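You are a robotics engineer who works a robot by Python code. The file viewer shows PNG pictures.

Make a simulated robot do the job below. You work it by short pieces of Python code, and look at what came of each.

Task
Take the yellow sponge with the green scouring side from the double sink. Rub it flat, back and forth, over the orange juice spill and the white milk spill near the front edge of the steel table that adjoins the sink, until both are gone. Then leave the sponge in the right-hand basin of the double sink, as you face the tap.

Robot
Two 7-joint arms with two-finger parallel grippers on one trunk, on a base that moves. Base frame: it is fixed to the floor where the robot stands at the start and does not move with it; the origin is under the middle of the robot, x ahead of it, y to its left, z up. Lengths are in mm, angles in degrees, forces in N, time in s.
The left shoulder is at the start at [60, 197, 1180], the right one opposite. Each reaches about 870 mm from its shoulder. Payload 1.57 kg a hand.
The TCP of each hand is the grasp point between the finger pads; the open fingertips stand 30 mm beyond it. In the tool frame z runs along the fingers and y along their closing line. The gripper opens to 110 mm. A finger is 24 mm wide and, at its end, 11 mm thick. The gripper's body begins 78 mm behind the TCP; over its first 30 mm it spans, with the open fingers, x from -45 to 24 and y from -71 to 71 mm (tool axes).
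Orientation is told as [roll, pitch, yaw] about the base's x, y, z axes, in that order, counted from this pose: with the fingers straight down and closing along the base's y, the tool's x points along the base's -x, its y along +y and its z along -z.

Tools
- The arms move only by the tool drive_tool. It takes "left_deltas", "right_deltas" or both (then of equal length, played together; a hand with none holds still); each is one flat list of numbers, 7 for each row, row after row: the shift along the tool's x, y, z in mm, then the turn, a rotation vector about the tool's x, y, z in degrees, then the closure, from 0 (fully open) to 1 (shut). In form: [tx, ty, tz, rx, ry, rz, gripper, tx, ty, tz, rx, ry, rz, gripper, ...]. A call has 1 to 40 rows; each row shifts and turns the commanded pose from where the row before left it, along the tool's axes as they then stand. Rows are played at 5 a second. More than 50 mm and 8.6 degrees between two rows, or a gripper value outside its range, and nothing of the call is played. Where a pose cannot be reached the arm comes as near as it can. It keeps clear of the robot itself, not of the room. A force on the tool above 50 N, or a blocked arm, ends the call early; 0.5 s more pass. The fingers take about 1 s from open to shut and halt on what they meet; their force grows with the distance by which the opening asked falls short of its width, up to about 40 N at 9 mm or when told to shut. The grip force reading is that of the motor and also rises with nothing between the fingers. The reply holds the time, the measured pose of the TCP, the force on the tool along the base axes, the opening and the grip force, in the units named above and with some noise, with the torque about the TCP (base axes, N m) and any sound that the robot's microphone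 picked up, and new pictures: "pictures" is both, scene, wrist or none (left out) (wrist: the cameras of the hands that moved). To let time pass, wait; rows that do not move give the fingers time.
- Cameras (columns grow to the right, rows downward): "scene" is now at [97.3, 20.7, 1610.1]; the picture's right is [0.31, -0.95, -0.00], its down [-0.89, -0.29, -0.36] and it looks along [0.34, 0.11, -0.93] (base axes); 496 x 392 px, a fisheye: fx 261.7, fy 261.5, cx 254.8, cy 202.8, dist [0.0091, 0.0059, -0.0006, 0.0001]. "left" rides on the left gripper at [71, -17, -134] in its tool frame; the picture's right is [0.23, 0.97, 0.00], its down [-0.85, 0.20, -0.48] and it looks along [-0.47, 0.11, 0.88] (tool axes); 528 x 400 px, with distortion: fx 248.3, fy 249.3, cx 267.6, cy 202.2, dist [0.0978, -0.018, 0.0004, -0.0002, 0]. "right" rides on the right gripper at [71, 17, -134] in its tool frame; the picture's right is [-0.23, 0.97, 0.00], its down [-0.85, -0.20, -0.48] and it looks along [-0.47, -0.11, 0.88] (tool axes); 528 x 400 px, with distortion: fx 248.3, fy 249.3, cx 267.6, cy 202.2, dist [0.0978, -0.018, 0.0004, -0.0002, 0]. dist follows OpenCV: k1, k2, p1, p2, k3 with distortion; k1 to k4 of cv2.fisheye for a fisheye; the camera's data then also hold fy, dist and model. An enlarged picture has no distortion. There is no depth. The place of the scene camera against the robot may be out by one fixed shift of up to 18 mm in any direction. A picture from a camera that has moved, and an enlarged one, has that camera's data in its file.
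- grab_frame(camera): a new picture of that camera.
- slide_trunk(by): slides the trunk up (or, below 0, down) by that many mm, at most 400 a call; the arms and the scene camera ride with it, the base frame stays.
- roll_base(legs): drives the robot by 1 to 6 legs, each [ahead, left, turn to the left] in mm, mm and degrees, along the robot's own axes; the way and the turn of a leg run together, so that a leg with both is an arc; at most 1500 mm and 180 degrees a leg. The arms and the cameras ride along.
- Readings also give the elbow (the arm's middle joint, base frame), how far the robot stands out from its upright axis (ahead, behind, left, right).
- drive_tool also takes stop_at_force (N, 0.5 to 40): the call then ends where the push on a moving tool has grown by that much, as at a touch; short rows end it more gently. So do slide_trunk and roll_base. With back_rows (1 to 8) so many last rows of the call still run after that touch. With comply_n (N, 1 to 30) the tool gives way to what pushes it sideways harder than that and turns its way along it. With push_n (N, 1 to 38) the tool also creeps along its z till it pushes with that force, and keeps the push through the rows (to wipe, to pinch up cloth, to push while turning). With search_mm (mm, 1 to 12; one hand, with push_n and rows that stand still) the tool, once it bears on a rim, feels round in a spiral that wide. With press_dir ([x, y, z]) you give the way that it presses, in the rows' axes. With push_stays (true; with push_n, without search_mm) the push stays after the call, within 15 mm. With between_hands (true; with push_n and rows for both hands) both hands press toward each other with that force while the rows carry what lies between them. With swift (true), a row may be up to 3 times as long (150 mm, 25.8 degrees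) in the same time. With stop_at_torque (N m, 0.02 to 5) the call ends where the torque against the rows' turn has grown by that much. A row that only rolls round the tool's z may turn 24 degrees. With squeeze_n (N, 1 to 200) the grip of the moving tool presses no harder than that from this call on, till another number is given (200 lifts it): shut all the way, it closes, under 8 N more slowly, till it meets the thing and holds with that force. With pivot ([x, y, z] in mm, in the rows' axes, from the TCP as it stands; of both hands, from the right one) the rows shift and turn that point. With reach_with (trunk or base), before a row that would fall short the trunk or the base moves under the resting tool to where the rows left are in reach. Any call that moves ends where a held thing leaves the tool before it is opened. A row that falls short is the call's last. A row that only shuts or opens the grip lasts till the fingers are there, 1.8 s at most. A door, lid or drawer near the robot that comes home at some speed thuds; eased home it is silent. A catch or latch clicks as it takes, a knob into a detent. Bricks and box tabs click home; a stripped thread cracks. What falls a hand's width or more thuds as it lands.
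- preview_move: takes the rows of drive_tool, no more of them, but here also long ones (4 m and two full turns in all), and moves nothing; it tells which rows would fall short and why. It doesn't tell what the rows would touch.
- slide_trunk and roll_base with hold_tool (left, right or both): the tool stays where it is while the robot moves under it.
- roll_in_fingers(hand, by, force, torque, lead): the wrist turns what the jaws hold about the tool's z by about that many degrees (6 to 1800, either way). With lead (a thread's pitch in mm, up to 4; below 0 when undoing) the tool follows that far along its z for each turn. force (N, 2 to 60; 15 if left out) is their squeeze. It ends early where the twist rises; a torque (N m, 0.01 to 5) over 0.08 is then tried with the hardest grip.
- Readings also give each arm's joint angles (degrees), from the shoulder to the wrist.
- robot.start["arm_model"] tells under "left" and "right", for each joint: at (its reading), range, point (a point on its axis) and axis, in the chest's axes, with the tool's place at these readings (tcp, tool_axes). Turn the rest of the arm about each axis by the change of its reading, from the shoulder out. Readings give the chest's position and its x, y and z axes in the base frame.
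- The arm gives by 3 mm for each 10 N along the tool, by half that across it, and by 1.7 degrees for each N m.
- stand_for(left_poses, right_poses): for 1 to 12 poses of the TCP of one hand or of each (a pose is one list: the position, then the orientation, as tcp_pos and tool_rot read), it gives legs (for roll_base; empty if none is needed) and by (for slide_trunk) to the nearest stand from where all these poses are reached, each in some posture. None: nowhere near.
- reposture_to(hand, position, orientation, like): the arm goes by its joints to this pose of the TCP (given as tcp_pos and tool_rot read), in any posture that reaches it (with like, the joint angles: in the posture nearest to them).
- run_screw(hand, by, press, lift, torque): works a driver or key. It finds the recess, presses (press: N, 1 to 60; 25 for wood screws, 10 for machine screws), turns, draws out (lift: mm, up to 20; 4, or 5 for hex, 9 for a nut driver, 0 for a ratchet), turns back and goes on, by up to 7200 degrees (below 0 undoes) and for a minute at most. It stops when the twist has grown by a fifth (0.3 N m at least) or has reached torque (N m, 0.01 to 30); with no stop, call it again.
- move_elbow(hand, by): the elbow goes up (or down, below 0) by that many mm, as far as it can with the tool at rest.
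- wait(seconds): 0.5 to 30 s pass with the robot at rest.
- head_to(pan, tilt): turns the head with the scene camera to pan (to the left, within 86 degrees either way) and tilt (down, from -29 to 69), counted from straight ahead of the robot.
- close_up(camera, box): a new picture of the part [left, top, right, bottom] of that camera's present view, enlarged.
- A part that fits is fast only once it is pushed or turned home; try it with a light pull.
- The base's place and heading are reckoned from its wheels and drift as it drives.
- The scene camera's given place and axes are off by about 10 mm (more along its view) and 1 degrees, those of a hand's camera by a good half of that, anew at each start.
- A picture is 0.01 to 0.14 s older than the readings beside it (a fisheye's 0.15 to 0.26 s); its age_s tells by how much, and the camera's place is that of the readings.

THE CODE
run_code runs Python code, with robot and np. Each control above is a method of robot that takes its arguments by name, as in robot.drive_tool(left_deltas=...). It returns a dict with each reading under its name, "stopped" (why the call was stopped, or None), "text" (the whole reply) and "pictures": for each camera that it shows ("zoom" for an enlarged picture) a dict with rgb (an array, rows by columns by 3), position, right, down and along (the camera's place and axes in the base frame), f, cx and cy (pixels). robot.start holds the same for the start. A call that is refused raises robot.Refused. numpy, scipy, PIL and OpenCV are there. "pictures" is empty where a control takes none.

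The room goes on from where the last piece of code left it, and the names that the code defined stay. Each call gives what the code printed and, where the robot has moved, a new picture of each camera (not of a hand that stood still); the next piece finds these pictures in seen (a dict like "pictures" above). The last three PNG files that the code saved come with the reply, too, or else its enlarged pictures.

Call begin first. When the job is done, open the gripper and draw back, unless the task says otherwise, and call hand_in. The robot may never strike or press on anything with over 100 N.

Request:
begin()

```text
The code runs in /workdir/runs/start0.
time: 0.0
left_tcp_pos: [421.0, 161.3, 1087.1]
left_tool_rot: [0.0, 0.1, -0.1]
left_contact_force: [-0.2, 0.3, -0.5]
left_ft_torque: [0.01, 0.0, 0.01]
left_opening: 110.1
left_grip_force: 0.1
left_joint angles: [-4.2, 9.7, 1.8, 115.5, -0.4, 54.9, 6.1]
left_elbow: [147.1, 190.6, 1480.8]
right_tcp_pos: [400.4, -205.1, 1134.1]
right_tool_rot: [-0.2, 0.1, -0.1]
right_contact_force: [-0.1, -0.5, -0.2]
right_ft_torque: [0.0, -0.01, 0.02]
right_opening: 110.0
right_grip_force: 0.1
right_joint angles: [0.2, 2.3, -1.1, 115.0, 0.0, 62.7, -1.3]
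right_elbow: [107.0, -198.3, 1489.8]
trunk travel left (down, up): [-675.0, 315.0]
robot x, y, heading: [3.3, 0.3, 0.2]
stands out: [466.0, 289.0, 269.0, 276.0]
chest position: [2.0, 1.7, 1179.5]
chest axes: [[1.0, 0.0, -0.0016], [0.0, 1.0, 0.0001], [0.0016, -0.0001, 1.0]]
head pan, tilt: [17.9, 68.8]
at 0 s; pictures: scene, right, left
```

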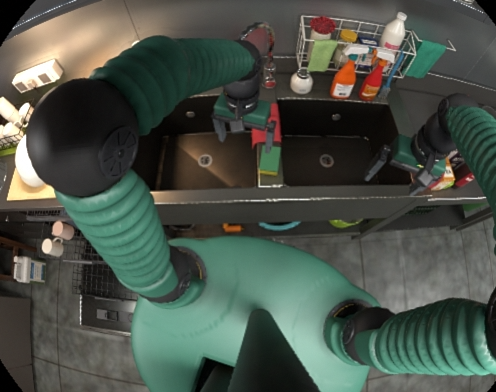

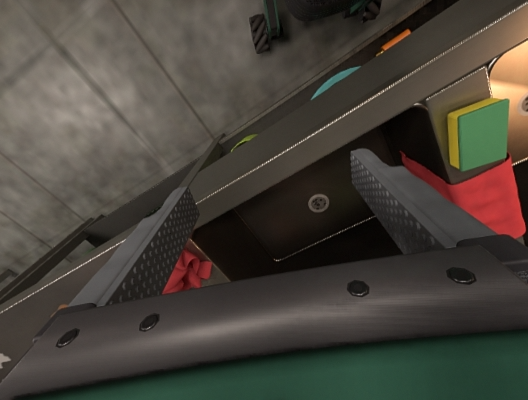

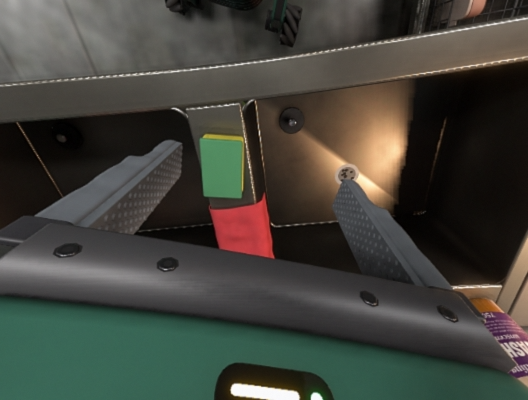

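```python
import cv2, pickle
from PIL import Image
def save(p,name,s=2):
    im=Image.fromarray(p['rgb'] if isinstance(p,dict) else p)
    im=im.resize((int(im.width*s),int(im.height*s)),Image.LANCZOS); im.save(name)
S0=robot.start
print(S0.keys())
for k,p in S0['pictures'].items():
    print(k,{a:b for a,b in p.items() if a!='rgb'})
save(S0['pictures']['scene'],'s0.png',2.5)
r=robot.head_to(pan=-35,tilt=55)
print(r['text'])
P1=r['pictures']['scene']
save(P1,'s1.png',2.5)
print(S0['arm_model'])
```

```text
dict_keys(['stopped', 'text', 'time', 'left_tcp_pos', 'left_tool_rot', 'left_contact_force', 'left_ft_torque', 'left_opening', 'left_grip_force', 'left_joint angles', 'left_elbow', 'right_tcp_pos', 'right_tool_rot', 'right_contact_force', 'right_ft_torque', 'right_opening', 'right_grip_force', 'right_joint angles', 'right_elbow', 'trunk travel left (down, up)', 'robot x, y, heading', 'stands out', 'chest position', 'chest axes', 'head pan, tilt', 'pictures', 'arm_model'])
scene {'position': array([  97.3,   20.7, 1610.1]), 'right': array([ 3.069e-01, -9.517e-01, -6.000e-04]), 'down': array([-0.8876, -0.286 , -0.3609]), 'along': array([ 0.3433,  0.1113, -0.9326]), 'f': 261.7, 'cx': 254.8, 'cy': 202.8, 'fy': 261.5, 'dist': array([ 0.0091,  0.0059, -0.0006,  0.0001]), 'model': 'fisheye', 'age_s': 0.197}
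right {'position': array([ 330.1, -188.7, 1268.4]), 'right': array([ 2.269e-01,  9.739e-01, -1.000e-04]), 'down': array([ 0.8553, -0.1993,  0.4782]), 'along': array([ 0.4657, -0.1086, -0.8782]), 'f': 248.3, 'cx': 267.6, 'cy': 202.2, 'fy': 249.3, 'dist': array([ 0.0978, -0.018 ,  0.0004, -0.0002,  0.    ]), 'model': 'radial', 'age_s': 0.048}
left {'position': array([ 349.6,  145.6, 1219.7]), 'right': array([-2.270e-01,  9.738e-01,  9.000e-04]), 'down': array([0.8551, 0.1989, 0.4787]), 'along': array([ 0.466 ,  0.1094, -0.8779]), 'f': 248.3, 'cx': 267.6, 'cy': 202.2, 'fy': 249.3, 'dist': array([ 0.0978, -0.018 ,  0.0004, -0.0002,  0.    ]), 'model': 'radial', 'age_s': 0.031}
time: 1.6
left_tcp_pos: [420.9, 161.2, 1087.1]
left_tool_rot: [0.0, 0.1, -0.1]
left_contact_force: [-0.9, -0.1, -0.7]
left_ft_torque: [0.01, 0.01, 0.01]
left_opening: 110.1
left_grip_force: 0.1
left_joint angles: [-4.2, 9.7, 1.8, 115.4, -0.4, 54.9, 6.2]
left_elbow: [147.1, 190.6, 1480.8]
right_tcp_pos: [400.6, -205.2, 1134.3]
right_tool_rot: [-0.1, 0.1, -0.1]
right_contact_force: [0.1, -0.2, 0.3]
right_ft_torque: [-0.02, -0.02, -0.02]
right_opening: 110.0
right_grip_force: 0.0
right_joint angles: [0.2, 2.3, -1.1, 114.9, 0.0, 62.8, -1.3]
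right_elbow: [107.0, -198.3, 1489.8]
trunk travel left (down, up): [-675.0, 315.0]
robot x, y, heading: [3.3, 0.3, 0.2]
stands out: [466.0, 289.0, 269.0, 276.0]
chest position: [2.1, 1.6, 1179.5]
chest axes: [[1.0, 0.0, -0.0017], [0.0, 1.0, 0.0002], [0.0017, -0.0002, 1.0]]
head pan, tilt: [-35.1, 54.9]
{'left': {'at': [-4.19, 9.66, 1.77, 115.45, -0.37, 54.85, 6.15], 'range': [[-129.0, 129.0], [-18.0, 155.0], [-147.0, 147.0], [2.0, 147.0], [-164.0, 164.0], [-115.0, 115.0], [-172.0, 172.0]], 'point': [[58.2, 197.3, -99.0], [58.1, 197.3, 1.0], [73.5, 196.2, 92.9], [144.4, 189.9, 301.4], [245.2, 179.3, 273.7], [416.6, 160.8, 153.0], [416.7, 160.8, 83.0]], 'axis': [[-0.0016, 0.0001, 1.0], [0.0731, 0.9973, 0.0], [-0.1658, 0.0121, -0.9861], [0.1035, 0.9946, -0.0051], [-0.8143, 0.0877, 0.5738], [0.1071, 0.9942, 0.0001], [-0.0023, 0.0001, 1.0]], 'slides': [False, False, False, False, False, False, False], 'tcp': [417.1, 160.8, -90.0], 'tool_axes': [[-1.0, 0.0, -0.0023], [0.0, 1.0, -0.0001], [0.0023, -0.0001, -1.0]]}, 'right': {'at': [0.21, 2.26, -1.09, 115.02, -0.02, 62.67, -1.28], 'range': [[-129.0, 129.0], [-18.0, 155.0], [-147.0, 147.0], [2.0, 147.0], [-164.0, 164.0], [-115.0, 115.0], [-172.0, 172.0]], 'point': [[58.2, -197.1, -98.9], [58.1, -197.0, 1.1], [61.6, -197.1, 94.2], [105.3, -197.9, 310.1], [209.5, -200.2, 296.5], [396.6, -204.5, 200.3], [396.8, -204.6, 130.3]], 'axis': [[0.0016, -0.0001, -1.0], [0.0037, 1.0, -0.0001], [0.0378, 0.0, 0.9993], [0.0226, 0.9997, -0.0008], [0.8893, -0.0205, -0.4569], [0.0225, 0.9997, -0.0011], [0.0024, -0.0012, -1.0]], 'slides': [False, False, False, False, False, False, False], 'tcp': [397.2, -204.8, -42.7], 'tool_axes': [[-1.0, 0.0001, -0.0024], [0.0001, 1.0, -0.0012], [0.0024, -0.0012, -1.0]]}}
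at 2 s; pictures: scene, s0.png, s1.png
```

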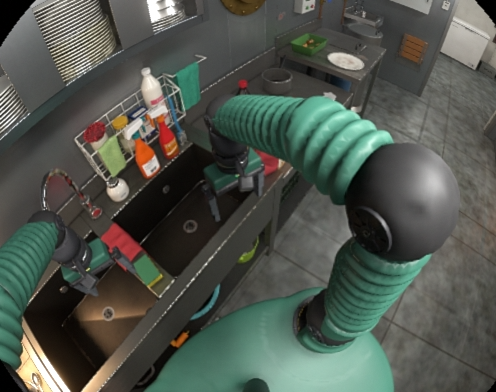

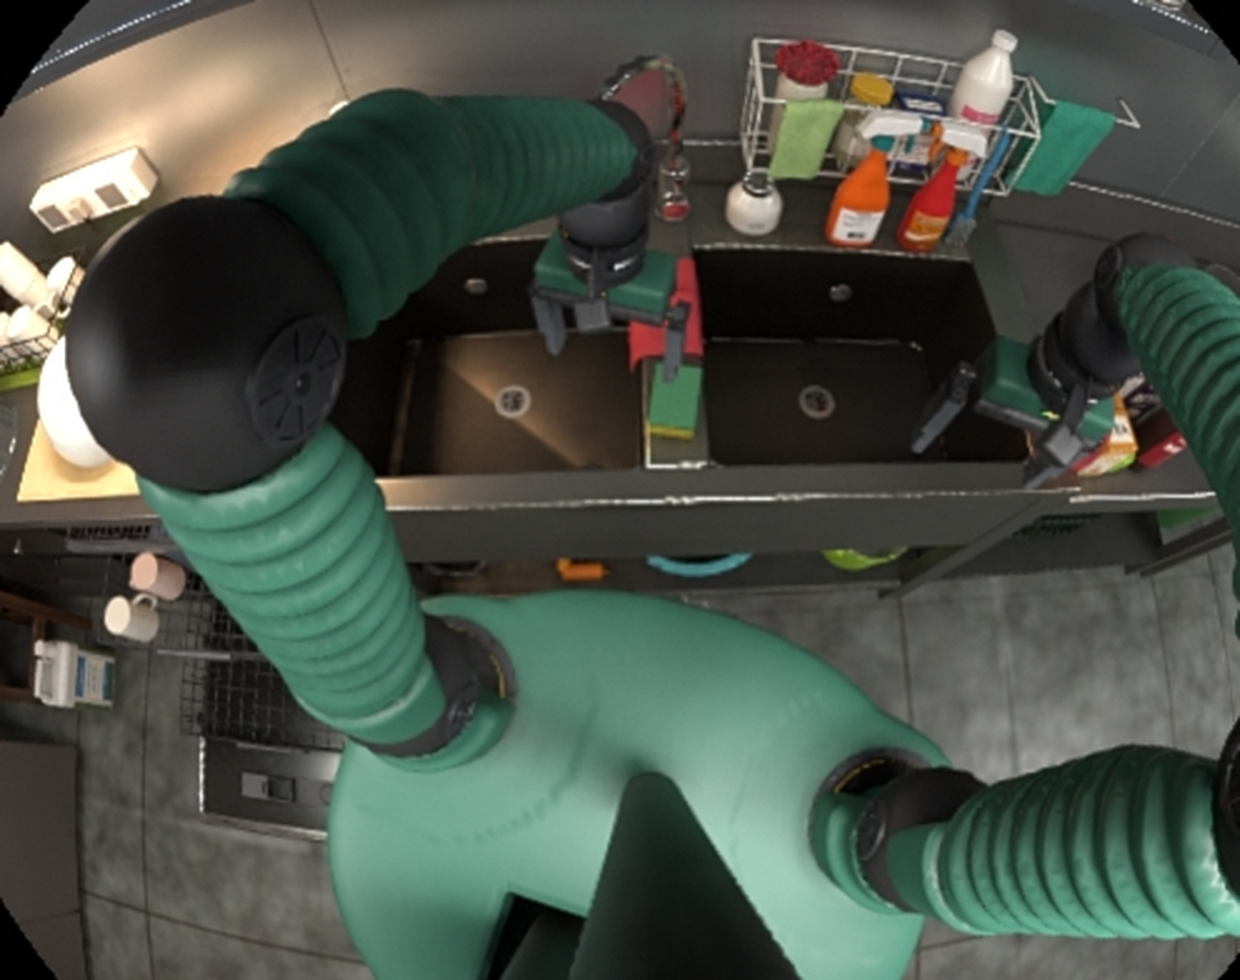

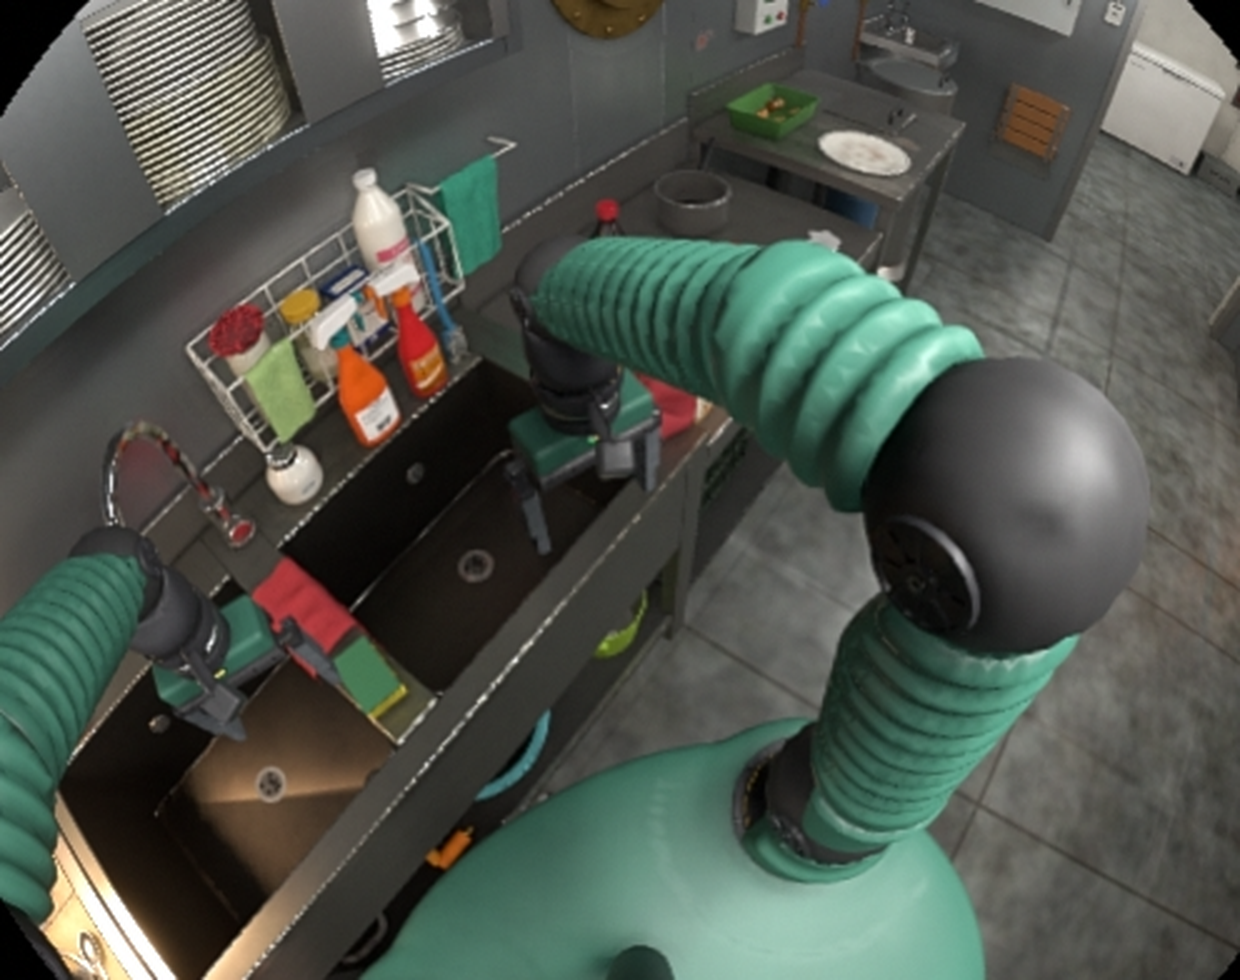

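```python
from scipy.spatial.transform import Rotation as Rot
def ray(p,u,v):
    K=np.array([[p['f'],0,p['cx']],[0,p.get('fy',p['f']),p['cy']],[0,0,1.]])
    pt=np.array([[[u,v]]],float)
    m=p.get('model')
    if m=='fisheye':
        xd=(u-p['cx'])/p['f']; yd=(v-p['cy'])/p['fy']; td=np.hypot(xd,yd); k=p['dist']; t=td
        for _ in range(20): t=td/(1+k[0]*t**2+k[1]*t**4+k[2]*t**6+k[3]*t**8)
        s=np.sin(t)/max(td,1e-9); d=np.array([xd*s,yd*s,np.cos(t)])
    elif m is not None and p.get('dist') is not None:
        x,y=cv2.undistortPointsIter(pt,K,np.array(p['dist'],float),None,None,(cv2.TERM_CRITERIA_COUNT,50,0))[0,0]; d=np.array([x,y,1])
    else:
        d=np.array([(u-p['cx'])/p['f'],(v-p['cy'])/p.get('fy',p['f']),1])
    w=d[0]*np.array(p['right'])+d[1]*np.array(p['down'])+d[2]*np.array(p['along'])
    return np.array(p['position'],float),w/np.linalg.norm(w)
def onz(p,u,v,z):
    o,d=ray(p,u,v); return o+d*(z-o[2])/d[2]
def tri(obs):
    A=np.zeros((3,3));b=np.zeros(3);rs=[]
    for p,u,v in obs:
        o,d=ray(p,u,v);M=np.eye(3)-np.outer(d,d);A+=M;b+=M@o;rs.append((o,M))
    x=np.linalg.solve(A,b)
    return x.round(1),[round(float(np.linalg.norm(M@(x-o))),1) for o,M in rs]
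def proj(p,X):
    X=np.atleast_2d(np.array(X,float))-np.array(p['position'])
    c=np.stack([X@np.array(p['right']),X@np.array(p['down']),X@np.array(p['along'])],1)
    m=p.get('model');fy=p.get('fy',p['f'])
    if m=='fisheye':
        r=np.hypot(c[:,0],c[:,1]);t=np.arctan2(r,c[:,2]);k=p['dist']
        td=t*(1+k[0]*t**2+k[1]*t**4+k[2]*t**6+k[3]*t**8);x=c[:,0]/r*td;y=c[:,1]/r*td
    else:
        x=c[:,0]/c[:,2];y=c[:,1]/c[:,2]
        if m is not None and p.get('dist') is not None:
            k1,k2,p1,p2,k3=p['dist'];r2=x*x+y*y;g=1+k1*r2+k2*r2**2+k3*r2**3
            x,y=x*g+2*p1*x*y+p2*(r2+2*x*x),y*g+p1*(r2+2*y*y)+2*p2*x*y
            x=np.where((r2>3.5)|(c[:,2]<=0),1e3,x)
    return np.stack([x*p['f']+p['cx'],y*fy+p['cy']],1)
ZL=robot.close_up(camera='left',box=[150,80,310,230])['pictures']['zoom']
ZR=robot.close_up(camera='right',box=[400,50,528,200])['pictures']['zoom']
ZS=robot.close_up(camera='scene',box=[100,220,200,310])['pictures']['zoom']
for z in (ZL,ZR,ZS): print({a:b for a,b in z.items() if a!='rgb'},z['rgb'].shape)
```

```text
{'position': array([ 349.7,  145.5, 1219.7]), 'right': array([-0.227 ,  0.9738,  0.0013]), 'down': array([0.8556, 0.1988, 0.4777]), 'along': array([ 0.465 ,  0.1095, -0.8784]), 'f': 676.3, 'cx': 363.1, 'cy': 324.0, 'age_s': 0.05} (399, 528, 3)
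{'position': array([ 330.4, -188.9, 1268.7]), 'right': array([ 2.269e-01,  9.739e-01, -2.000e-04]), 'down': array([ 0.8558, -0.1993,  0.4773]), 'along': array([ 0.4648, -0.1085, -0.8787]), 'f': 697.3, 'cx': -185.7, 'cy': 405.0, 'age_s': 0.034} (399, 528, 3)
{'position': array([ 107.4,  -52.6, 1629.4]), 'right': array([-5.744e-01, -8.186e-01,  8.000e-04]), 'down': array([-0.6708,  0.4701, -0.5736]), 'along': array([ 0.4691, -0.33  , -0.8191]), 'f': 988.6, 'cx': 705.8, 'cy': -29.9, 'age_s': 0.216} (496, 496, 3)
at 2 s; pictures: 004_zoom.png, 005_zoom.png, 006_zoom.png
```

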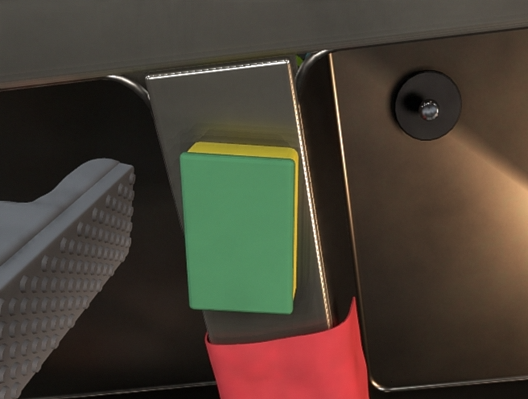

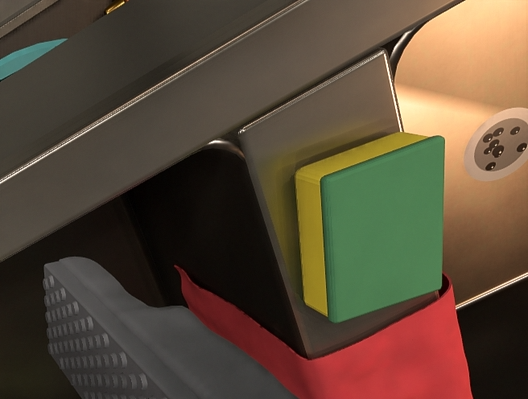

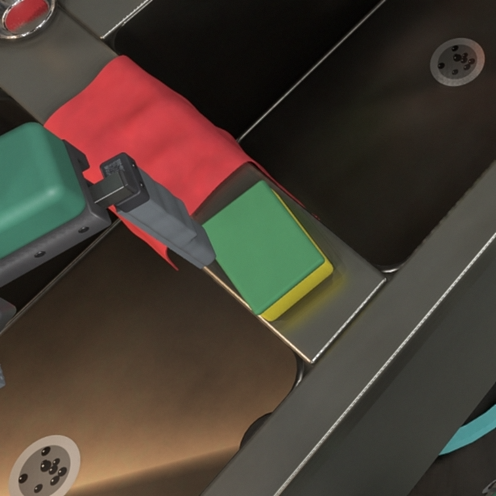

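```python
C={'nr':[(180,153),(321,176),(325,259)],'nl':[(296,159),(444,135),(257,317)],'fl':[(293,314),(442,289),(200,226)],'fr':[(190,309),(330,323),(265,180)],
'div_nr':[(146,76),(239,132),(386,281)],'div_nl':[(291,61),(386,50),(313,363)]}
for k,v in C.items():
    print(k,tri([(ZL,*v[0]),(ZR,*v[1])]),tri([(ZL,*v[0]),(ZR,*v[1]),(ZS,*v[2])]))
print('bottom nr',tri([(ZR,296,169),(ZS,333,270)]), 'bottom nl',tri([(ZL,299,149),(ZS,270,323)]))
P0=S0['pictures']
print('drain R',tri([(P0['right'],318,203),(ZS,457,62),(P0['scene'],326.5,160.5)]))
print('drain L',tri([(P0['left'],347,173),(ZS,44,469),(P0['scene'],205,160)]))
```

```text
nr (array([464.2,  71.9, 861.5]), [3.2, 3.2]) (array([468. ,  59.2, 874.9]), [18.3, 6.7, 24.3])
nl (array([454. , 132.5, 864.6]), [4.7, 4.7]) (array([455.8, 116.9, 881.2]), [19.6, 3.5, 22.7])
fl (array([546.9, 147.7, 863.8]), [5.3, 5.3]) (array([546.6, 130.7, 879.9]), [21.2, 5.6, 26.1])
fr (array([557.9,  87. , 860.7]), [4.1, 4.1]) (array([560.7,  74.6, 870.1]), [17.3, 7.8, 24.1])
div_nr (array([436.8,  42.8, 829.3]), [4.0, 4.0]) (array([441. ,  30.9, 842.9]), [18.4, 6.0, 23.7])
div_nl (array([410.4, 119.1, 831.8]), [3.7, 3.7]) (array([413.6, 102.5, 851.9]), [20.6, 4.1, 24.0])
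bottom nr (array([451.3,  33.5, 908. ]), [5.9, 5.9]) bottom nl (array([472.4, 117.8, 818.2]), [21.1, 21.1])
drain R (array([ 720.1, -122.9,  645.8]), [21.5, 21.1, 26.3])
drain L (array([463.4, 290.4, 865.2]), [5.2, 27.3, 22.5])
at 2 s; pictures: none, as the robot has not moved
```

```python
R0=np.diag([-1.,1,-1])
def RM(rpy): return Rot.from_euler('xyz',rpy,degrees=True).as_matrix()@R0
ST={}
def upd(r):
    for k,v in r.items():
        if k not in('pictures','text'): ST[k]=v
    return r
upd(r)
def brief(r,h=None):
    s=f"t={r['time']} stopped={r['stopped']}"
    for x in ([h] if h else ['left','right']):
        if x+'_tcp_pos' in r: s+=f"\n {x}: pos {r[x+'_tcp_pos']} rot {r[x+'_tool_rot']} F {r[x+'_contact_force']} T {r[x+'_ft_torque']} open {r[x+'_opening']} grip {r[x+'_grip_force']} q {r[x+'_joint angles']} elb {r[x+'_elbow']}"
    s+=f"\n base {r.get('robot x, y, heading')} chest {r.get('chest position')}"
    for k in r:
        if 'sound' in k or 'heard' in k: s+=f"\n {k}: {r[k]}"
    print(s)
G={'left':0.,'right':0.}
def rows_to(h,wps,step=35,rstep=7,start=None):
    p=np.array(ST[h+'_tcp_pos'],float) if start is None else np.array(start[0],float)
    R=RM(ST[h+'_tool_rot']) if start is None else RM(start[1])
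    rows=[]
    for pos,rpy in wps:
        q=np.array(pos,float);Q=R if rpy is None else RM(rpy)
        rv=Rot.from_matrix(R.T@Q).as_rotvec(degrees=True)
        n=max(1,int(np.ceil(max(np.linalg.norm(q-p)/step,np.linalg.norm(rv)/rstep))))
        dp=(q-p)/n;dR=Rot.from_rotvec(rv/n,degrees=True).as_matrix()
        for i in range(n):
            rows+=list(R.T@dp)+list(rv/n)+[G[h]];R=R@dR
        p=q
    return [float(x) for x in rows]
def go(h,wps,step=35,rstep=7,quiet=False,**kw):
    rows=rows_to(h,wps,step,rstep)
    for i in range(0,len(rows),280):
        r=upd(robot.drive_tool(**{h+'_deltas':rows[i:i+280]},**kw))
        if r['stopped']: break
    if not quiet: brief(r,h)
    return r
def prev(h,wps):
    r=robot.preview_move(**{h+'_deltas':rows_to(h,wps,50,8.5)});print(r['text'])
r=upd(robot.head_to(pan=-80,tilt=60));P2=r['pictures']['scene'];save(P2,'a.png',2)
r=upd(robot.head_to(pan=75,tilt=65));P3=r['pictures']['scene'];save(P3,'b.png',2)
r=upd(robot.head_to(pan=-20,tilt=20));P4=r['pictures']['scene'];save(P4,'c.png',2)
# front edge
for u,v in [(400,505),(700,498),(1050,493)]: print(onz(P0['scene'],u/2.5,v/2.5,850))
```

```text
[285.03090912 406.2704351  850.        ]
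[412.91815309  39.81142081 850.        ]
[ 581.14201655 -450.91999924  850.        ]
at 8 s; pictures: scene, a.png, b.png, c.png
```

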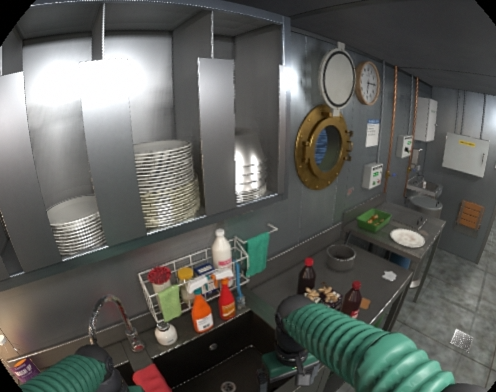

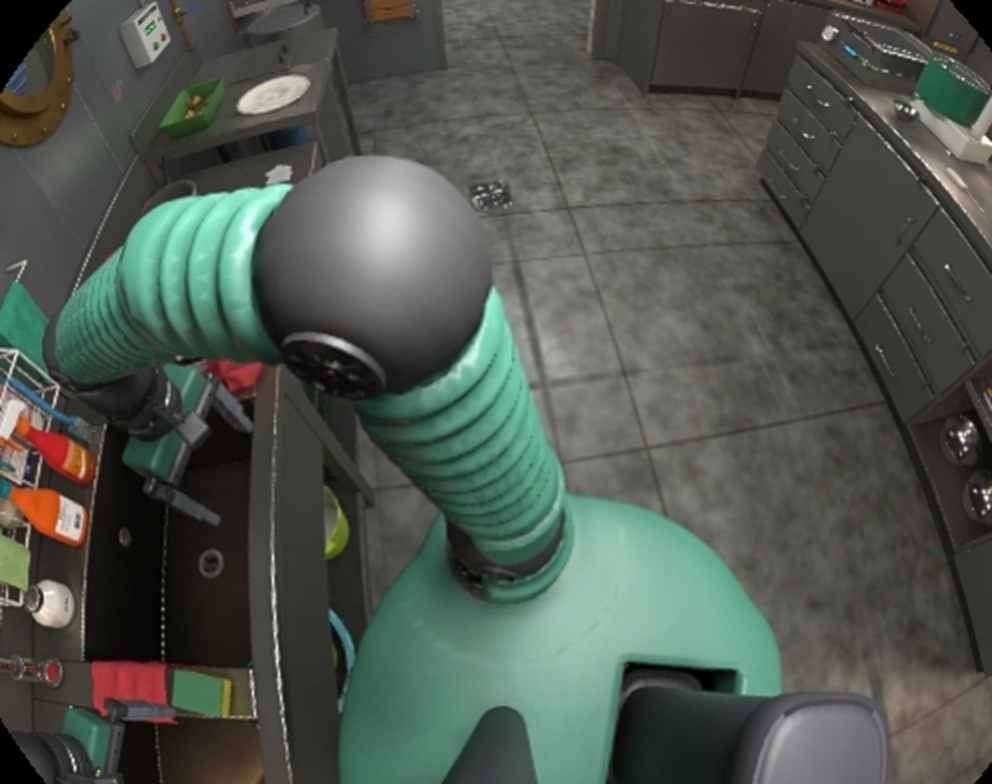

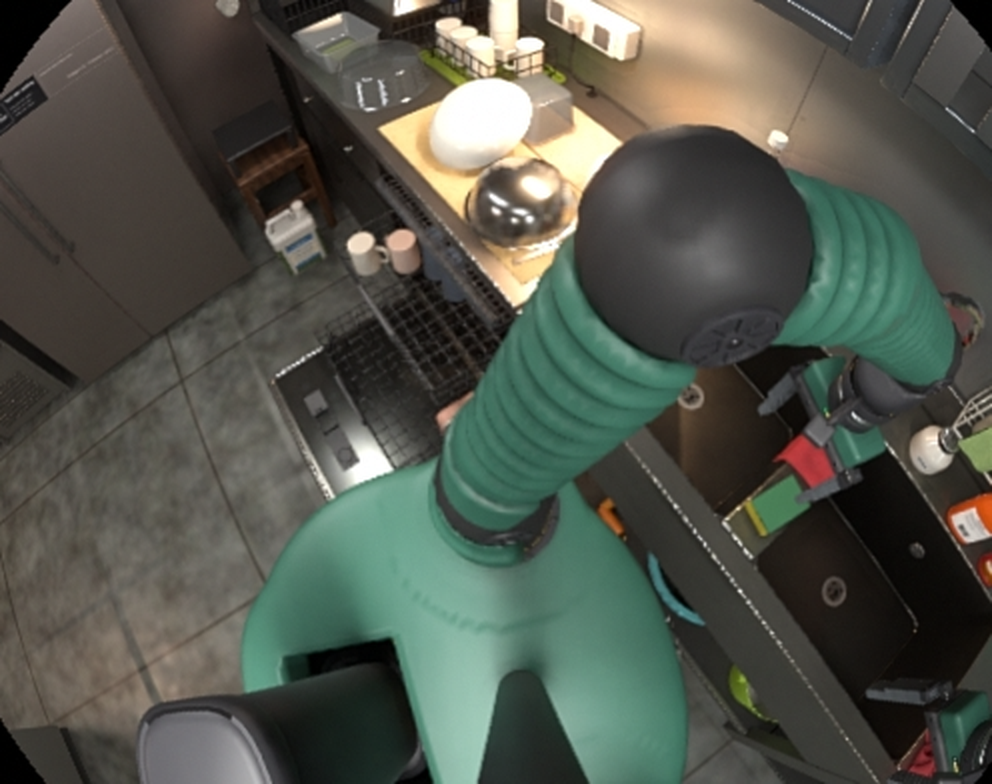

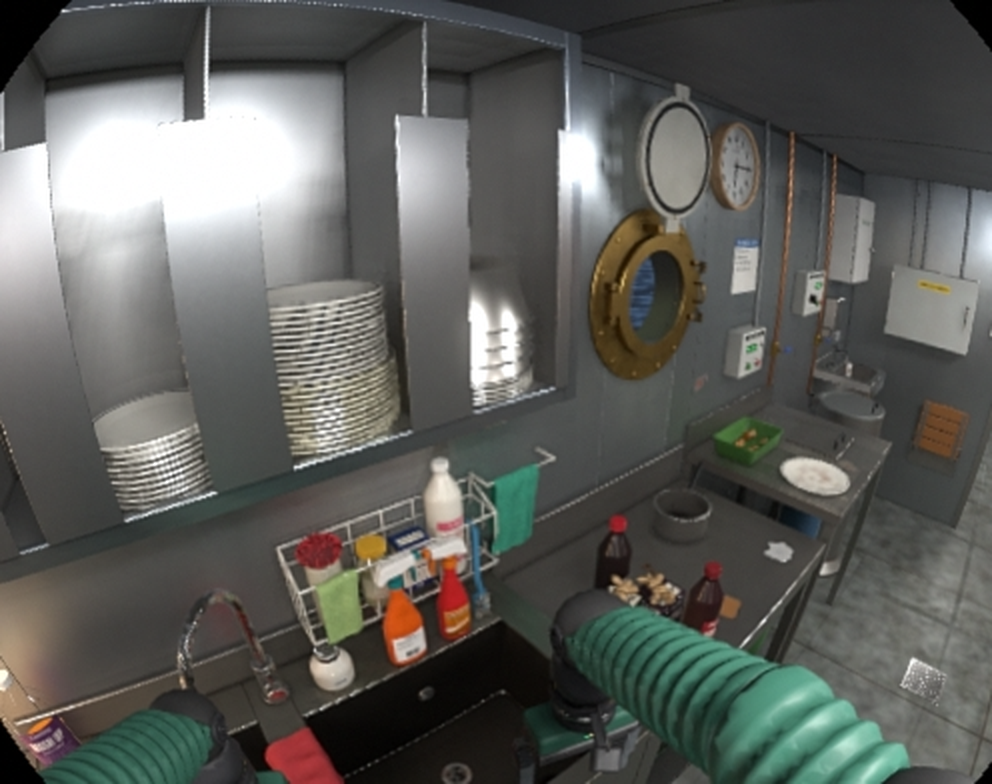

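```python
Z4=robot.close_up(camera='scene',box=[280,230,430,350])['pictures']['zoom']
for n,(u,v) in dict(orange=(730,606),white=(778,551),corner=(826,543),edge=(745,645),bottle=(700,640)).items(): print(n,onz(P4,u/2,v/2,850))
```

```text
orange [ 814.31129018 -854.45327788  850.        ]
white [  929.50577112 -1144.22088758   850.        ]
corner [  880.80443814 -1317.91236709   850.        ]
edge [ 689.66278936 -797.64164758  850.        ]
bottle [ 754.57366675 -714.37291473  850.        ]
at 8 s; pictures: 011_zoom.png
```

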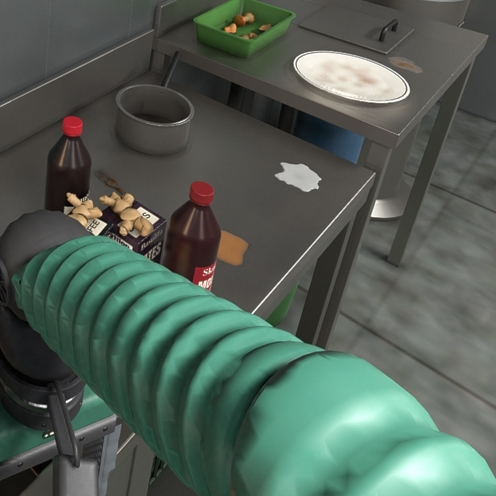

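```python
print('spout',tri([(P0['scene'],673/2.5,210/2.5),(P1,238/2.5,530/2.5),(P4,275/2,694/2),(P2,48/2,671/2)]))
print('dishwasher door',onz(P3,330/2,497/2,150),onz(P3,275/2,380/2,150))
r=upd(robot.head_to(pan=10,tilt=62))
r=go('left',[([480,105,1010],[0,0,9.2])])
ZL2=robot.close_up(camera='left',box=[150,60,380,260])['pictures']['zoom']
```

```text
spout (array([1123.6,  261. ,  606.2]), [23.7, 4.2, 8.4, 18.3])
dishwasher door [-369.21909277  580.39545255  150.        ] [-515.29256321 1032.04846207  150.        ]
t=10.9 stopped=None
 left: pos [479.9, 104.6, 1009.1] rot [0.3, -0.1, 9.0] F [-0.2, -0.7, -0.3] T [0.01, -0.04, 0.0] open 110.1 grip 0.0 q [-11.3, 27.8, 1.7, 105.0, -1.5, 47.1, 22.8] elb [233.7, 159.9, 1441.3]
 base [3.4, 0.3, 0.2] chest [2.0, 1.2, 1179.5]
at 11 s; pictures: scene, left, 014_zoom.png
```

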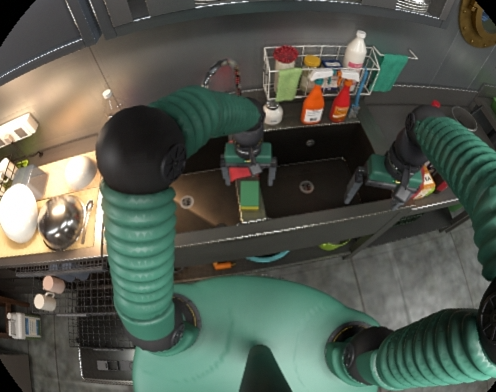

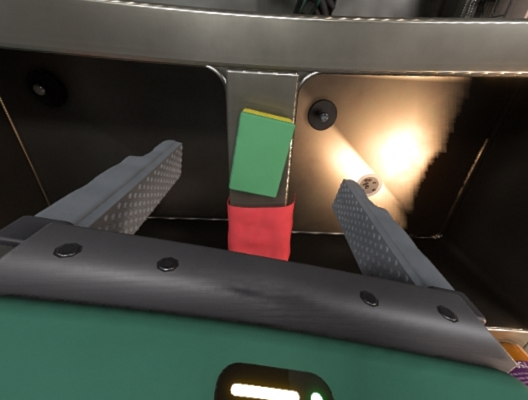

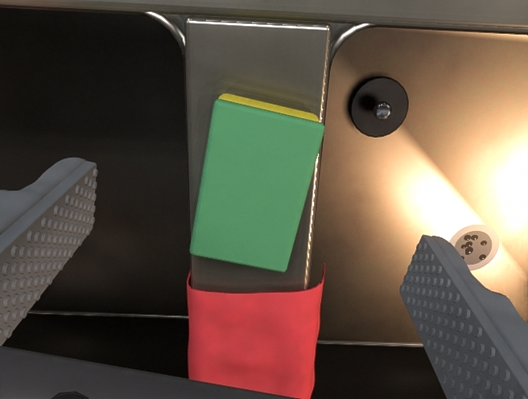

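```python
C2={'nr':(215,98),'nl':(325,124),'fl':(286,272),'fr':(190,255),'div_nr':(187,20),'div_nl':(328,26)}
for k in C2:
    print(k,tri([(ZL,*C[k][0]),(ZR,*C[k][1]),(ZL2,*C2[k])]),tri([(ZL,*C[k][0]),(ZL2,*C2[k])]),onz(ZL2,*C2[k],862 if len(k)==2 else 830).round(1))
G['left']=0.15
r=go('left',[([503,108,935],[0,0,9.2])])
ZL3=robot.close_up(camera='left',box=[130,60,400,290])['pictures']['zoom']
ZR3=robot.close_up(camera='right',box=[380,40,528,220])['pictures']['zoom']
```

```text
nr (array([463.1,  70.8, 862.8]), [3.0, 3.7, 2.0]) (array([465.1,  69. , 846.7]), [0.4, 0.4]) [462.   69.2 862. ]
nl (array([453. , 130.5, 866. ]), [4.6, 5.3, 2.8]) (array([455.2, 132. , 843.1]), [0.0, 0.0]) [452.4 128.6 862. ]
fl (array([545. , 146. , 864.5]), [4.3, 6.6, 3.4]) (array([550.4, 147.9, 846.4]), [0.1, 0.1]) [543.2 144.3 862. ]
fr (array([556.7,  86.2, 861.1]), [3.4, 4.9, 2.0]) (array([561.1,  85.3, 847.7]), [0.5, 0.5]) [554.4  85.1 862. ]
div_nr (array([436. ,  42. , 830.7]), [3.8, 4.4, 1.6]) (array([436.6,  38.4, 810.9]), [0.1, 0.1]) [435.1  40.6 830. ]
div_nl (array([409.6, 116.5, 834.2]), [4.4, 4.1, 3.5]) (array([409.5, 116.9, 806.8]), [1.2, 1.2]) [408.7 113.5 830. ]
t=12.8 stopped=None
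 left: pos [501.3, 105.4, 936.3] rot [-0.2, -0.1, 9.4] F [-0.2, -0.6, -0.8] T [-0.01, -0.02, -0.01] open 94.2 grip 0.1 q [-10.3, 39.3, 1.5, 101.4, -1.2, 39.0, 21.7] elb [279.4, 155.3, 1395.9]
 base [3.3, 0.3, 0.2] chest [2.3, 1.4, 1179.5]
at 13 s; pictures: scene, left, 017_zoom.png, 018_zoom.png
```

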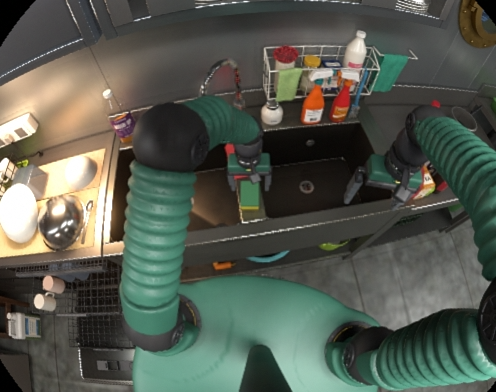

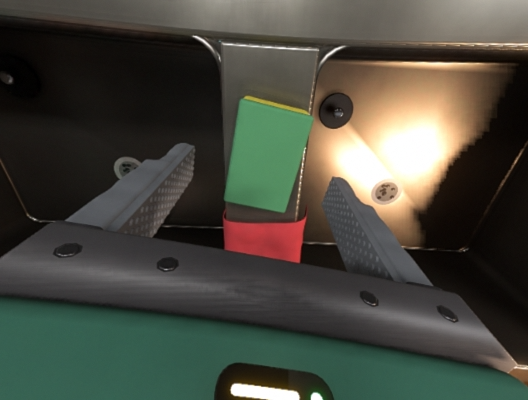

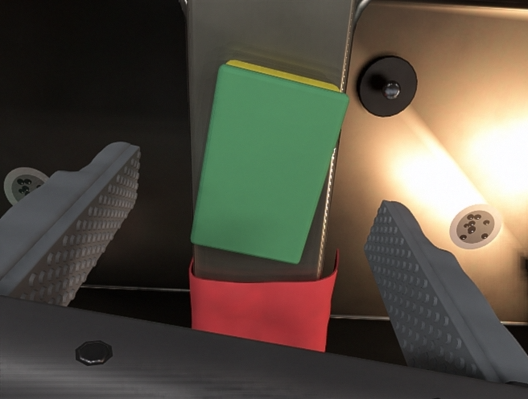

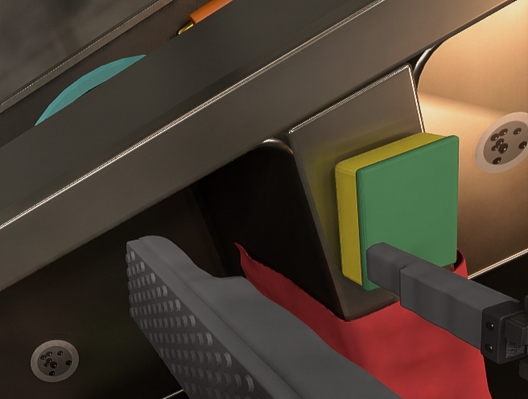

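```python
C3={'nr':(220,63),'nl':(349,93),'fl':(299,265),'fr':(191,243)}
for k in C3:
    print(k,tri([(ZL,*C[k][0]),(ZL3,*C3[k]),(ZL2,*C2[k])]),tri([(ZL,*C[k][0]),(ZL3,*C3[k])]))
p=np.array(ST['left_tcp_pos']);R=RM(ST['left_tool_rot'])
print('pred right fingertip in ZR3',proj(ZR3,[p+R@[12,-52,30],p+R@[-12,-52,30]]))
print('pred in ZL3',proj(ZL3,[p+R@[12,-47,30],p+R@[-12,-47,30],p+R@[12,47,30],p+R@[-12,47,30]]))
G['left']=1.0
r=upd(robot.drive_tool(left_deltas=[0,0,0,0,0,0,1.0]))
r=go('left',[([505,108,905],[0,0,9.2])])
r=go('left',[([505,108,868],[0,0,9.2])],step=2,stop_at_force=2.0)
print(r['text'])
ZR4=robot.close_up(camera='right',box=[380,40,528,220])['pictures']['zoom']
```

```text
nr (array([465.5,  68.7, 845.4]), [0.4, 0.3, 0.5]) (array([465.9,  68.6, 844.6]), [0.3, 0.3])
nl (array([455. , 131.9, 843. ]), [0.3, 0.5, 0.2]) (array([455. , 131.8, 842.9]), [0.4, 0.4])
fl (array([550.1, 147.7, 848.3]), [0.7, 1.2, 0.5]) (array([550.4, 147.9, 848.2]), [0.9, 0.9])
fr (array([561.1,  85.3, 848.2]), [0.8, 0.6, 0.3]) (array([561.2,  85.1, 847.9]), [0.6, 0.6])
pred right fingertip in ZR3 [[361.46494574 237.66309163]
 [363.63178473 270.57105996]]
pred in ZL3 [[147.32817623 152.44218633]
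 [141.53285054 209.05510181]
 [382.30585818 204.1755257 ]
 [362.86253412 254.71864941]]
t=14.7 stopped=None
 left: pos [504.5, 108.8, 908.0] rot [-0.1, 0.1, 9.1] F [-0.8, 0.3, 0.4] T [0.01, -0.02, -0.04] open 0.1 grip 31.7 q [-10.0, 43.9, 1.4, 100.0, -1.3, 36.0, 21.4] elb [296.6, 153.4, 1374.7]
 base [3.4, 0.3, 0.2] chest [2.4, 1.4, 1179.5]
t=17.9 stopped=stopped in row 14 (left hand): the force on the tool changed by as much as was asked; the commanded pose now lies on the row's line, as far along as the tool got
 left: pos [506.1, 109.0, 883.2] rot [-0.1, 0.0, 9.1] F [0.4, 0.2, 0.8] T [-0.02, -0.01, -0.03] open 0.1 grip 30.8 q [-10.1, 46.8, 1.3, 99.5, -1.3, 33.5, 21.4] elb [309.0, 153.5, 1364.7]
 base [3.3, 0.3, 0.2] chest [2.9, -0.0, 1178.8]
time: 17.9
left_tcp_pos: [506.1, 109.0, 883.2]
left_tool_rot: [-0.1, 0.0, 9.1]
left_contact_force: [0.4, 0.2, 0.8]
left_ft_torque: [-0.02, -0.01, -0.03]
left_opening: 0.1
left_grip_force: 30.8
left_joint angles: [-10.1, 46.8, 1.3, 99.5, -1.3, 33.5, 21.4]
left_elbow: [309.0, 153.5, 1364.7]
right_tcp_pos: [400.6, -205.5, 1134.2]
right_tool_rot: [-0.1, 0.1, -0.1]
right_contact_force: [-0.5, 0.0, -0.4]
right_ft_torque: [-0.03, 0.0, 0.0]
right_opening: 110.0
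right_grip_force: 0.2
right_joint angles: [0.2, 2.2, -1.1, 115.0, 0.0, 62.8, -1.3]
right_elbow: [106.0, -196.8, 1490.6]
left joints allow a turn about the tool's z of: [240.0, -110.0]
trunk travel left (down, up): [-675.0, 315.0]
robot x, y, heading: [3.3, 0.3, 0.2]
stands out: [556.0, 289.0, 274.0, 276.0]
chest position: [2.9, -0.0, 1178.8]
chest axes: [[1.0, 0.0, -0.0021], [0.0, 1.0, 0.0004], [0.0021, -0.0004, 1.0]]
head pan, tilt: [9.9, 61.9]
stopped in row 14 (left hand): the force on the tool changed by as much as was asked; the commanded pose now lies on the row's line, as far along as the tool got
at 18 s; pictures: scene, left, 023_zoom.png
```

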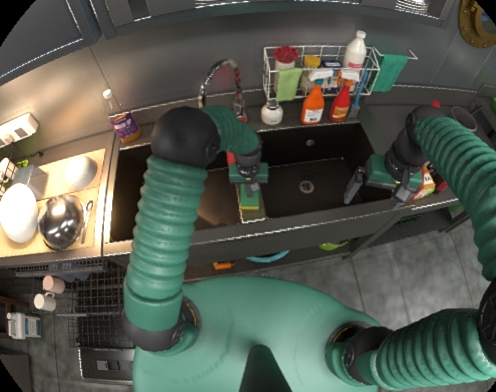

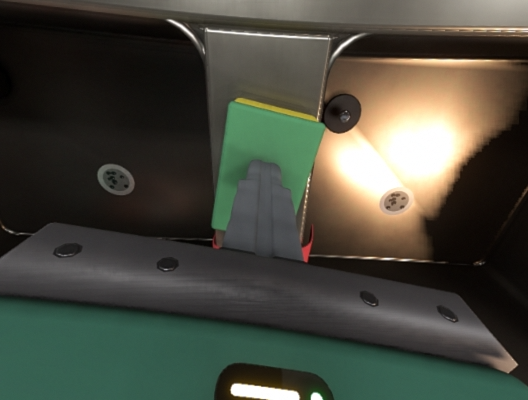

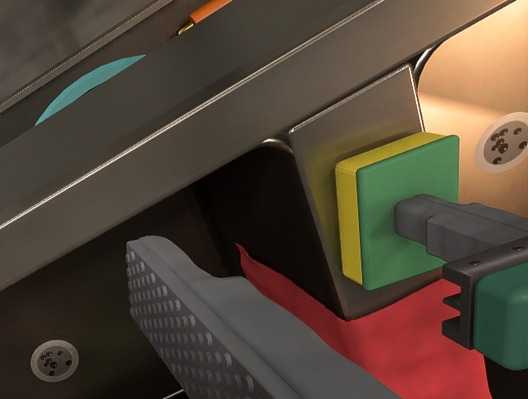

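```python
top=onz(ZR,321,176,852)
for t in (25,30,35): print(t,proj(ZR,top-[0,0,t]))
cs=np.array([onz(ZL3,*C3[k],852) for k in ('nr','nl','fl','fr')]);print(cs.round(1),cs.mean(0))
d=(cs[2]+cs[3]-cs[0]-cs[1])/2;print(np.linalg.norm(d),np.degrees(np.arctan2(d[1],d[0])))
r=go('left',[([506,108,915],[0,0,9.2])])
r=upd(robot.drive_tool(left_deltas=[0,0,0,0,0,0,0.15]));G['left']=0.15
r=go('left',[([506,108,890],[0,0,9.2])])
```

```text
25 [[294.78719331 168.23240172]]
30 [[289.86458287 166.77714634]]
35 [[285.04184688 165.35141652]]
[[464.7  68.8 852. ]
 [453.8 129.6 852. ]
 [549.4 146.9 852. ]
 [559.6  85.1 852. ]] [506.88206133 107.58668353 852.        ]
96.71914586348107 9.986530071798553
t=19.3 stopped=None
 left: pos [503.9, 108.3, 915.4] rot [-0.1, 0.0, 9.1] F [-0.4, -0.4, -0.4] T [0.0, -0.01, 0.01] open 0.1 grip 30.8 q [-10.1, 42.5, 1.3, 100.2, -1.2, 37.2, 21.4] elb [293.4, 154.7, 1385.6]
 base [3.3, 0.3, 0.2] chest [3.0, 0.1, 1178.8]
t=21.4 stopped=None
 left: pos [509.2, 108.5, 890.5] rot [-0.1, -0.1, 9.4] F [-0.1, 0.6, -0.2] T [0.0, -0.02, 0.01] open 93.6 grip 0.1 q [-10.5, 46.1, 1.0, 99.3, -1.3, 34.2, 21.6] elb [304.0, 149.1, 1368.8]
 base [3.4, 0.3, 0.2] chest [3.1, -0.0, 1178.8]
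at 21 s; pictures: scene, left
```

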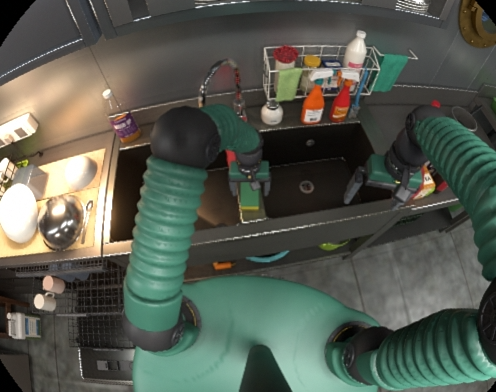

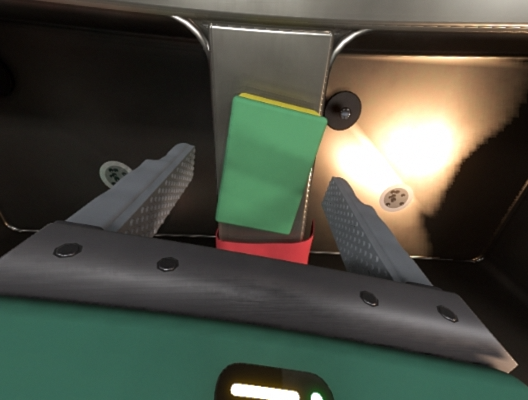

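```python
r=go('left',[([506,108,863.5],[0,0,9.8])],step=5,stop_at_force=4)
ZR5=robot.close_up(camera='right',box=[400,60,528,200])['pictures']['zoom']
if not r['stopped']:
    r=upd(robot.drive_tool(left_deltas=[0,0,0,0,0,0,1.0],squeeze_n=25));G['left']=1.0
    r=upd(robot.wait(seconds=0.5));brief(r,'left')
ZR6=robot.close_up(camera='right',box=[400,60,528,200])['pictures']['zoom']
```

```text
t=23.1 stopped=None
 left: pos [504.9, 108.9, 863.4] rot [0.0, -0.1, 9.8] F [-0.2, 0.7, -0.2] T [-0.02, -0.02, -0.01] open 93.6 grip 0.1 q [-10.8, 49.6, 0.8, 99.1, -1.2, 31.0, 22.1] elb [314.8, 151.4, 1352.7]
 base [3.3, 0.3, 0.2] chest [3.0, -0.0, 1178.8]
t=26.9 stopped=None
 left: pos [504.9, 108.7, 864.3] rot [-0.1, -0.1, 9.9] F [-0.2, 1.1, 4.3] T [0.0, 0.0, 0.05] open 22.9 grip 18.8 q [-10.7, 49.5, 0.8, 99.1, -1.1, 31.2, 22.1] elb [312.1, 148.8, 1355.4]
 base [3.3, 0.3, 0.2] chest [2.4, -0.0, 1178.9]
at 27 s; pictures: scene, left, 030_zoom.png, 033_zoom.png
```

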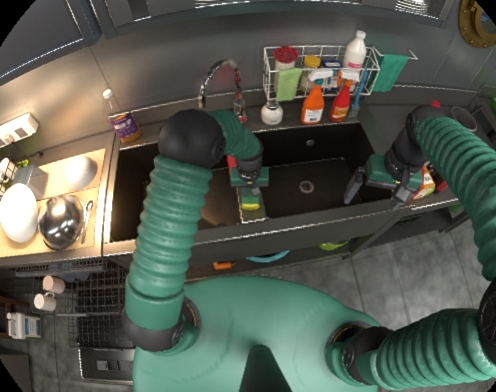

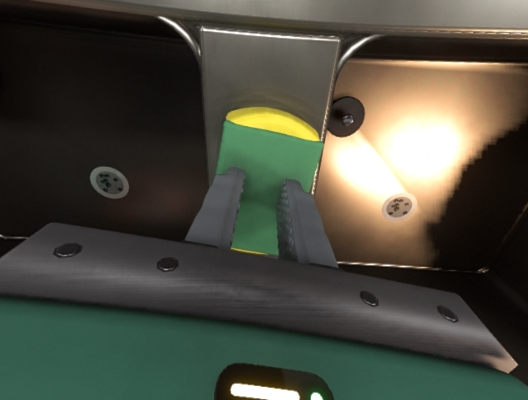

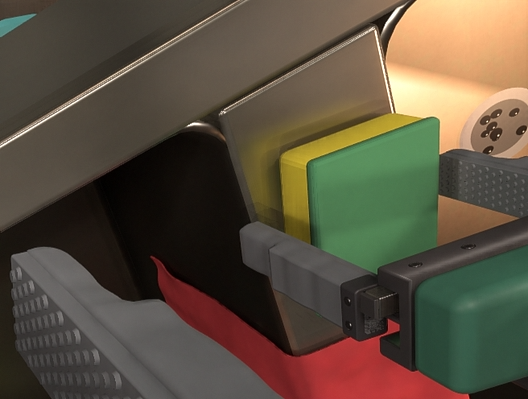

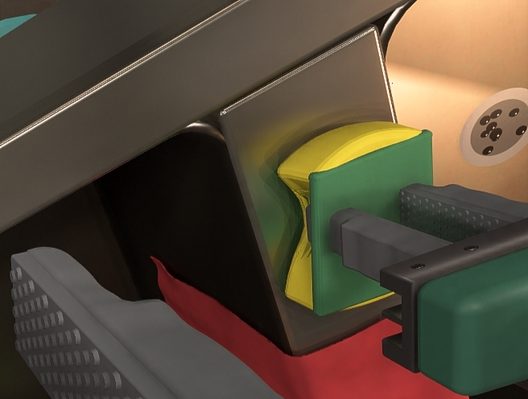

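```python
G['left']=0.65
r=upd(robot.drive_tool(left_deltas=[0,0,0,0,0,0,0.75,0,0,0,0,0,0,0.70,0,0,0,0,0,0,0.65]))
r=upd(robot.wait(seconds=1));brief(r,'left')
ZR6=robot.close_up(camera='right',box=[400,60,528,200])['pictures']['zoom']
ZL6=robot.close_up(camera='left',box=[180,80,360,270])['pictures']['zoom']
```

```text
t=29.2 stopped=None
 left: pos [504.9, 108.8, 864.6] rot [0.0, -0.1, 10.0] F [-0.9, 0.3, 1.1] T [0.0, -0.03, -0.02] open 40.5 grip 7.1 q [-10.8, 49.5, 0.7, 99.0, -1.1, 31.5, 22.2] elb [314.4, 150.2, 1354.1]
 base [3.3, 0.3, 0.2] chest [2.8, -0.0, 1178.8]
at 29 s; pictures: scene, left, 037_zoom.png, 038_zoom.png
```

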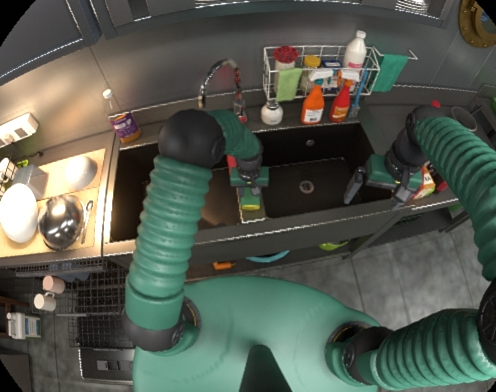

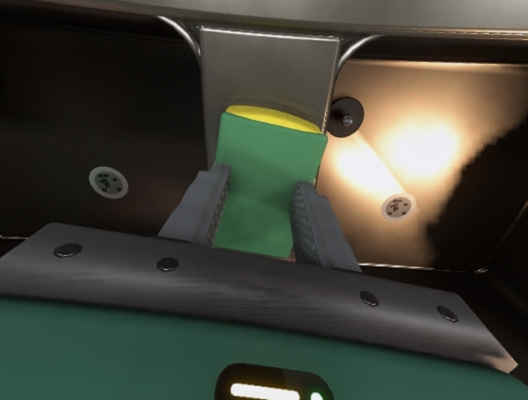

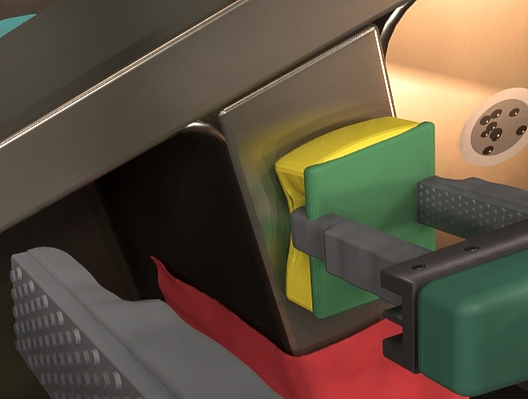

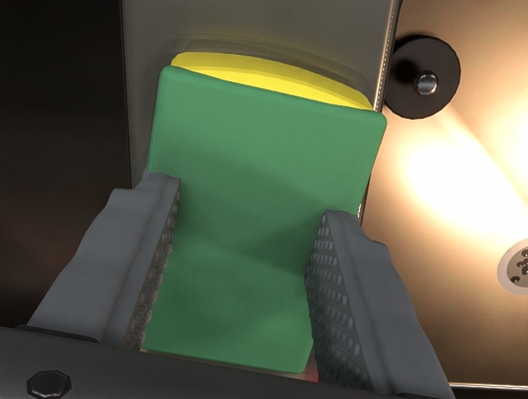

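```python
G['left']=0.67
r=upd(robot.drive_tool(left_deltas=[0,0,0,0,0,0,0.67]*2))
r=go('left',[([505,109,900],None)],step=8)
r=go('left',[([490,109,1000],None),([430,130,1130],[0,0,0])],step=25)
ZR7=robot.grab_frame(camera='right')['pictures']['right'];save(ZR7,'a.png',1.5)
ZL7=robot.close_up(camera='left',box=[180,80,360,270])['pictures']['zoom'];save(ZL7,'b.png',1)
```

```text
t=31.6 stopped=None
 left: pos [506.4, 108.7, 898.1] rot [0.1, 0.0, 10.0] F [0.1, -0.4, 0.0] T [-0.02, -0.01, 0.02] open 38.1 grip 7.0 q [-10.6, 44.7, 0.8, 100.0, -1.0, 35.3, 22.0] elb [298.9, 153.9, 1376.2]
 base [3.3, 0.3, 0.2] chest [3.0, 0.1, 1178.8]
t=34.4 stopped=None
 left: pos [429.4, 132.0, 1130.4] rot [-0.1, 0.3, -0.1] F [0.2, 1.2, 0.2] T [0.0, 0.01, -0.01] open 38.1 grip 7.9 q [-7.9, 8.3, 2.6, 108.3, -0.3, 63.4, 10.5] elb [139.3, 184.6, 1481.0]
 base [3.2, 0.3, 0.2] chest [2.8, 0.3, 1178.8]
at 34 s; pictures: scene, left, a.png, b.png
```

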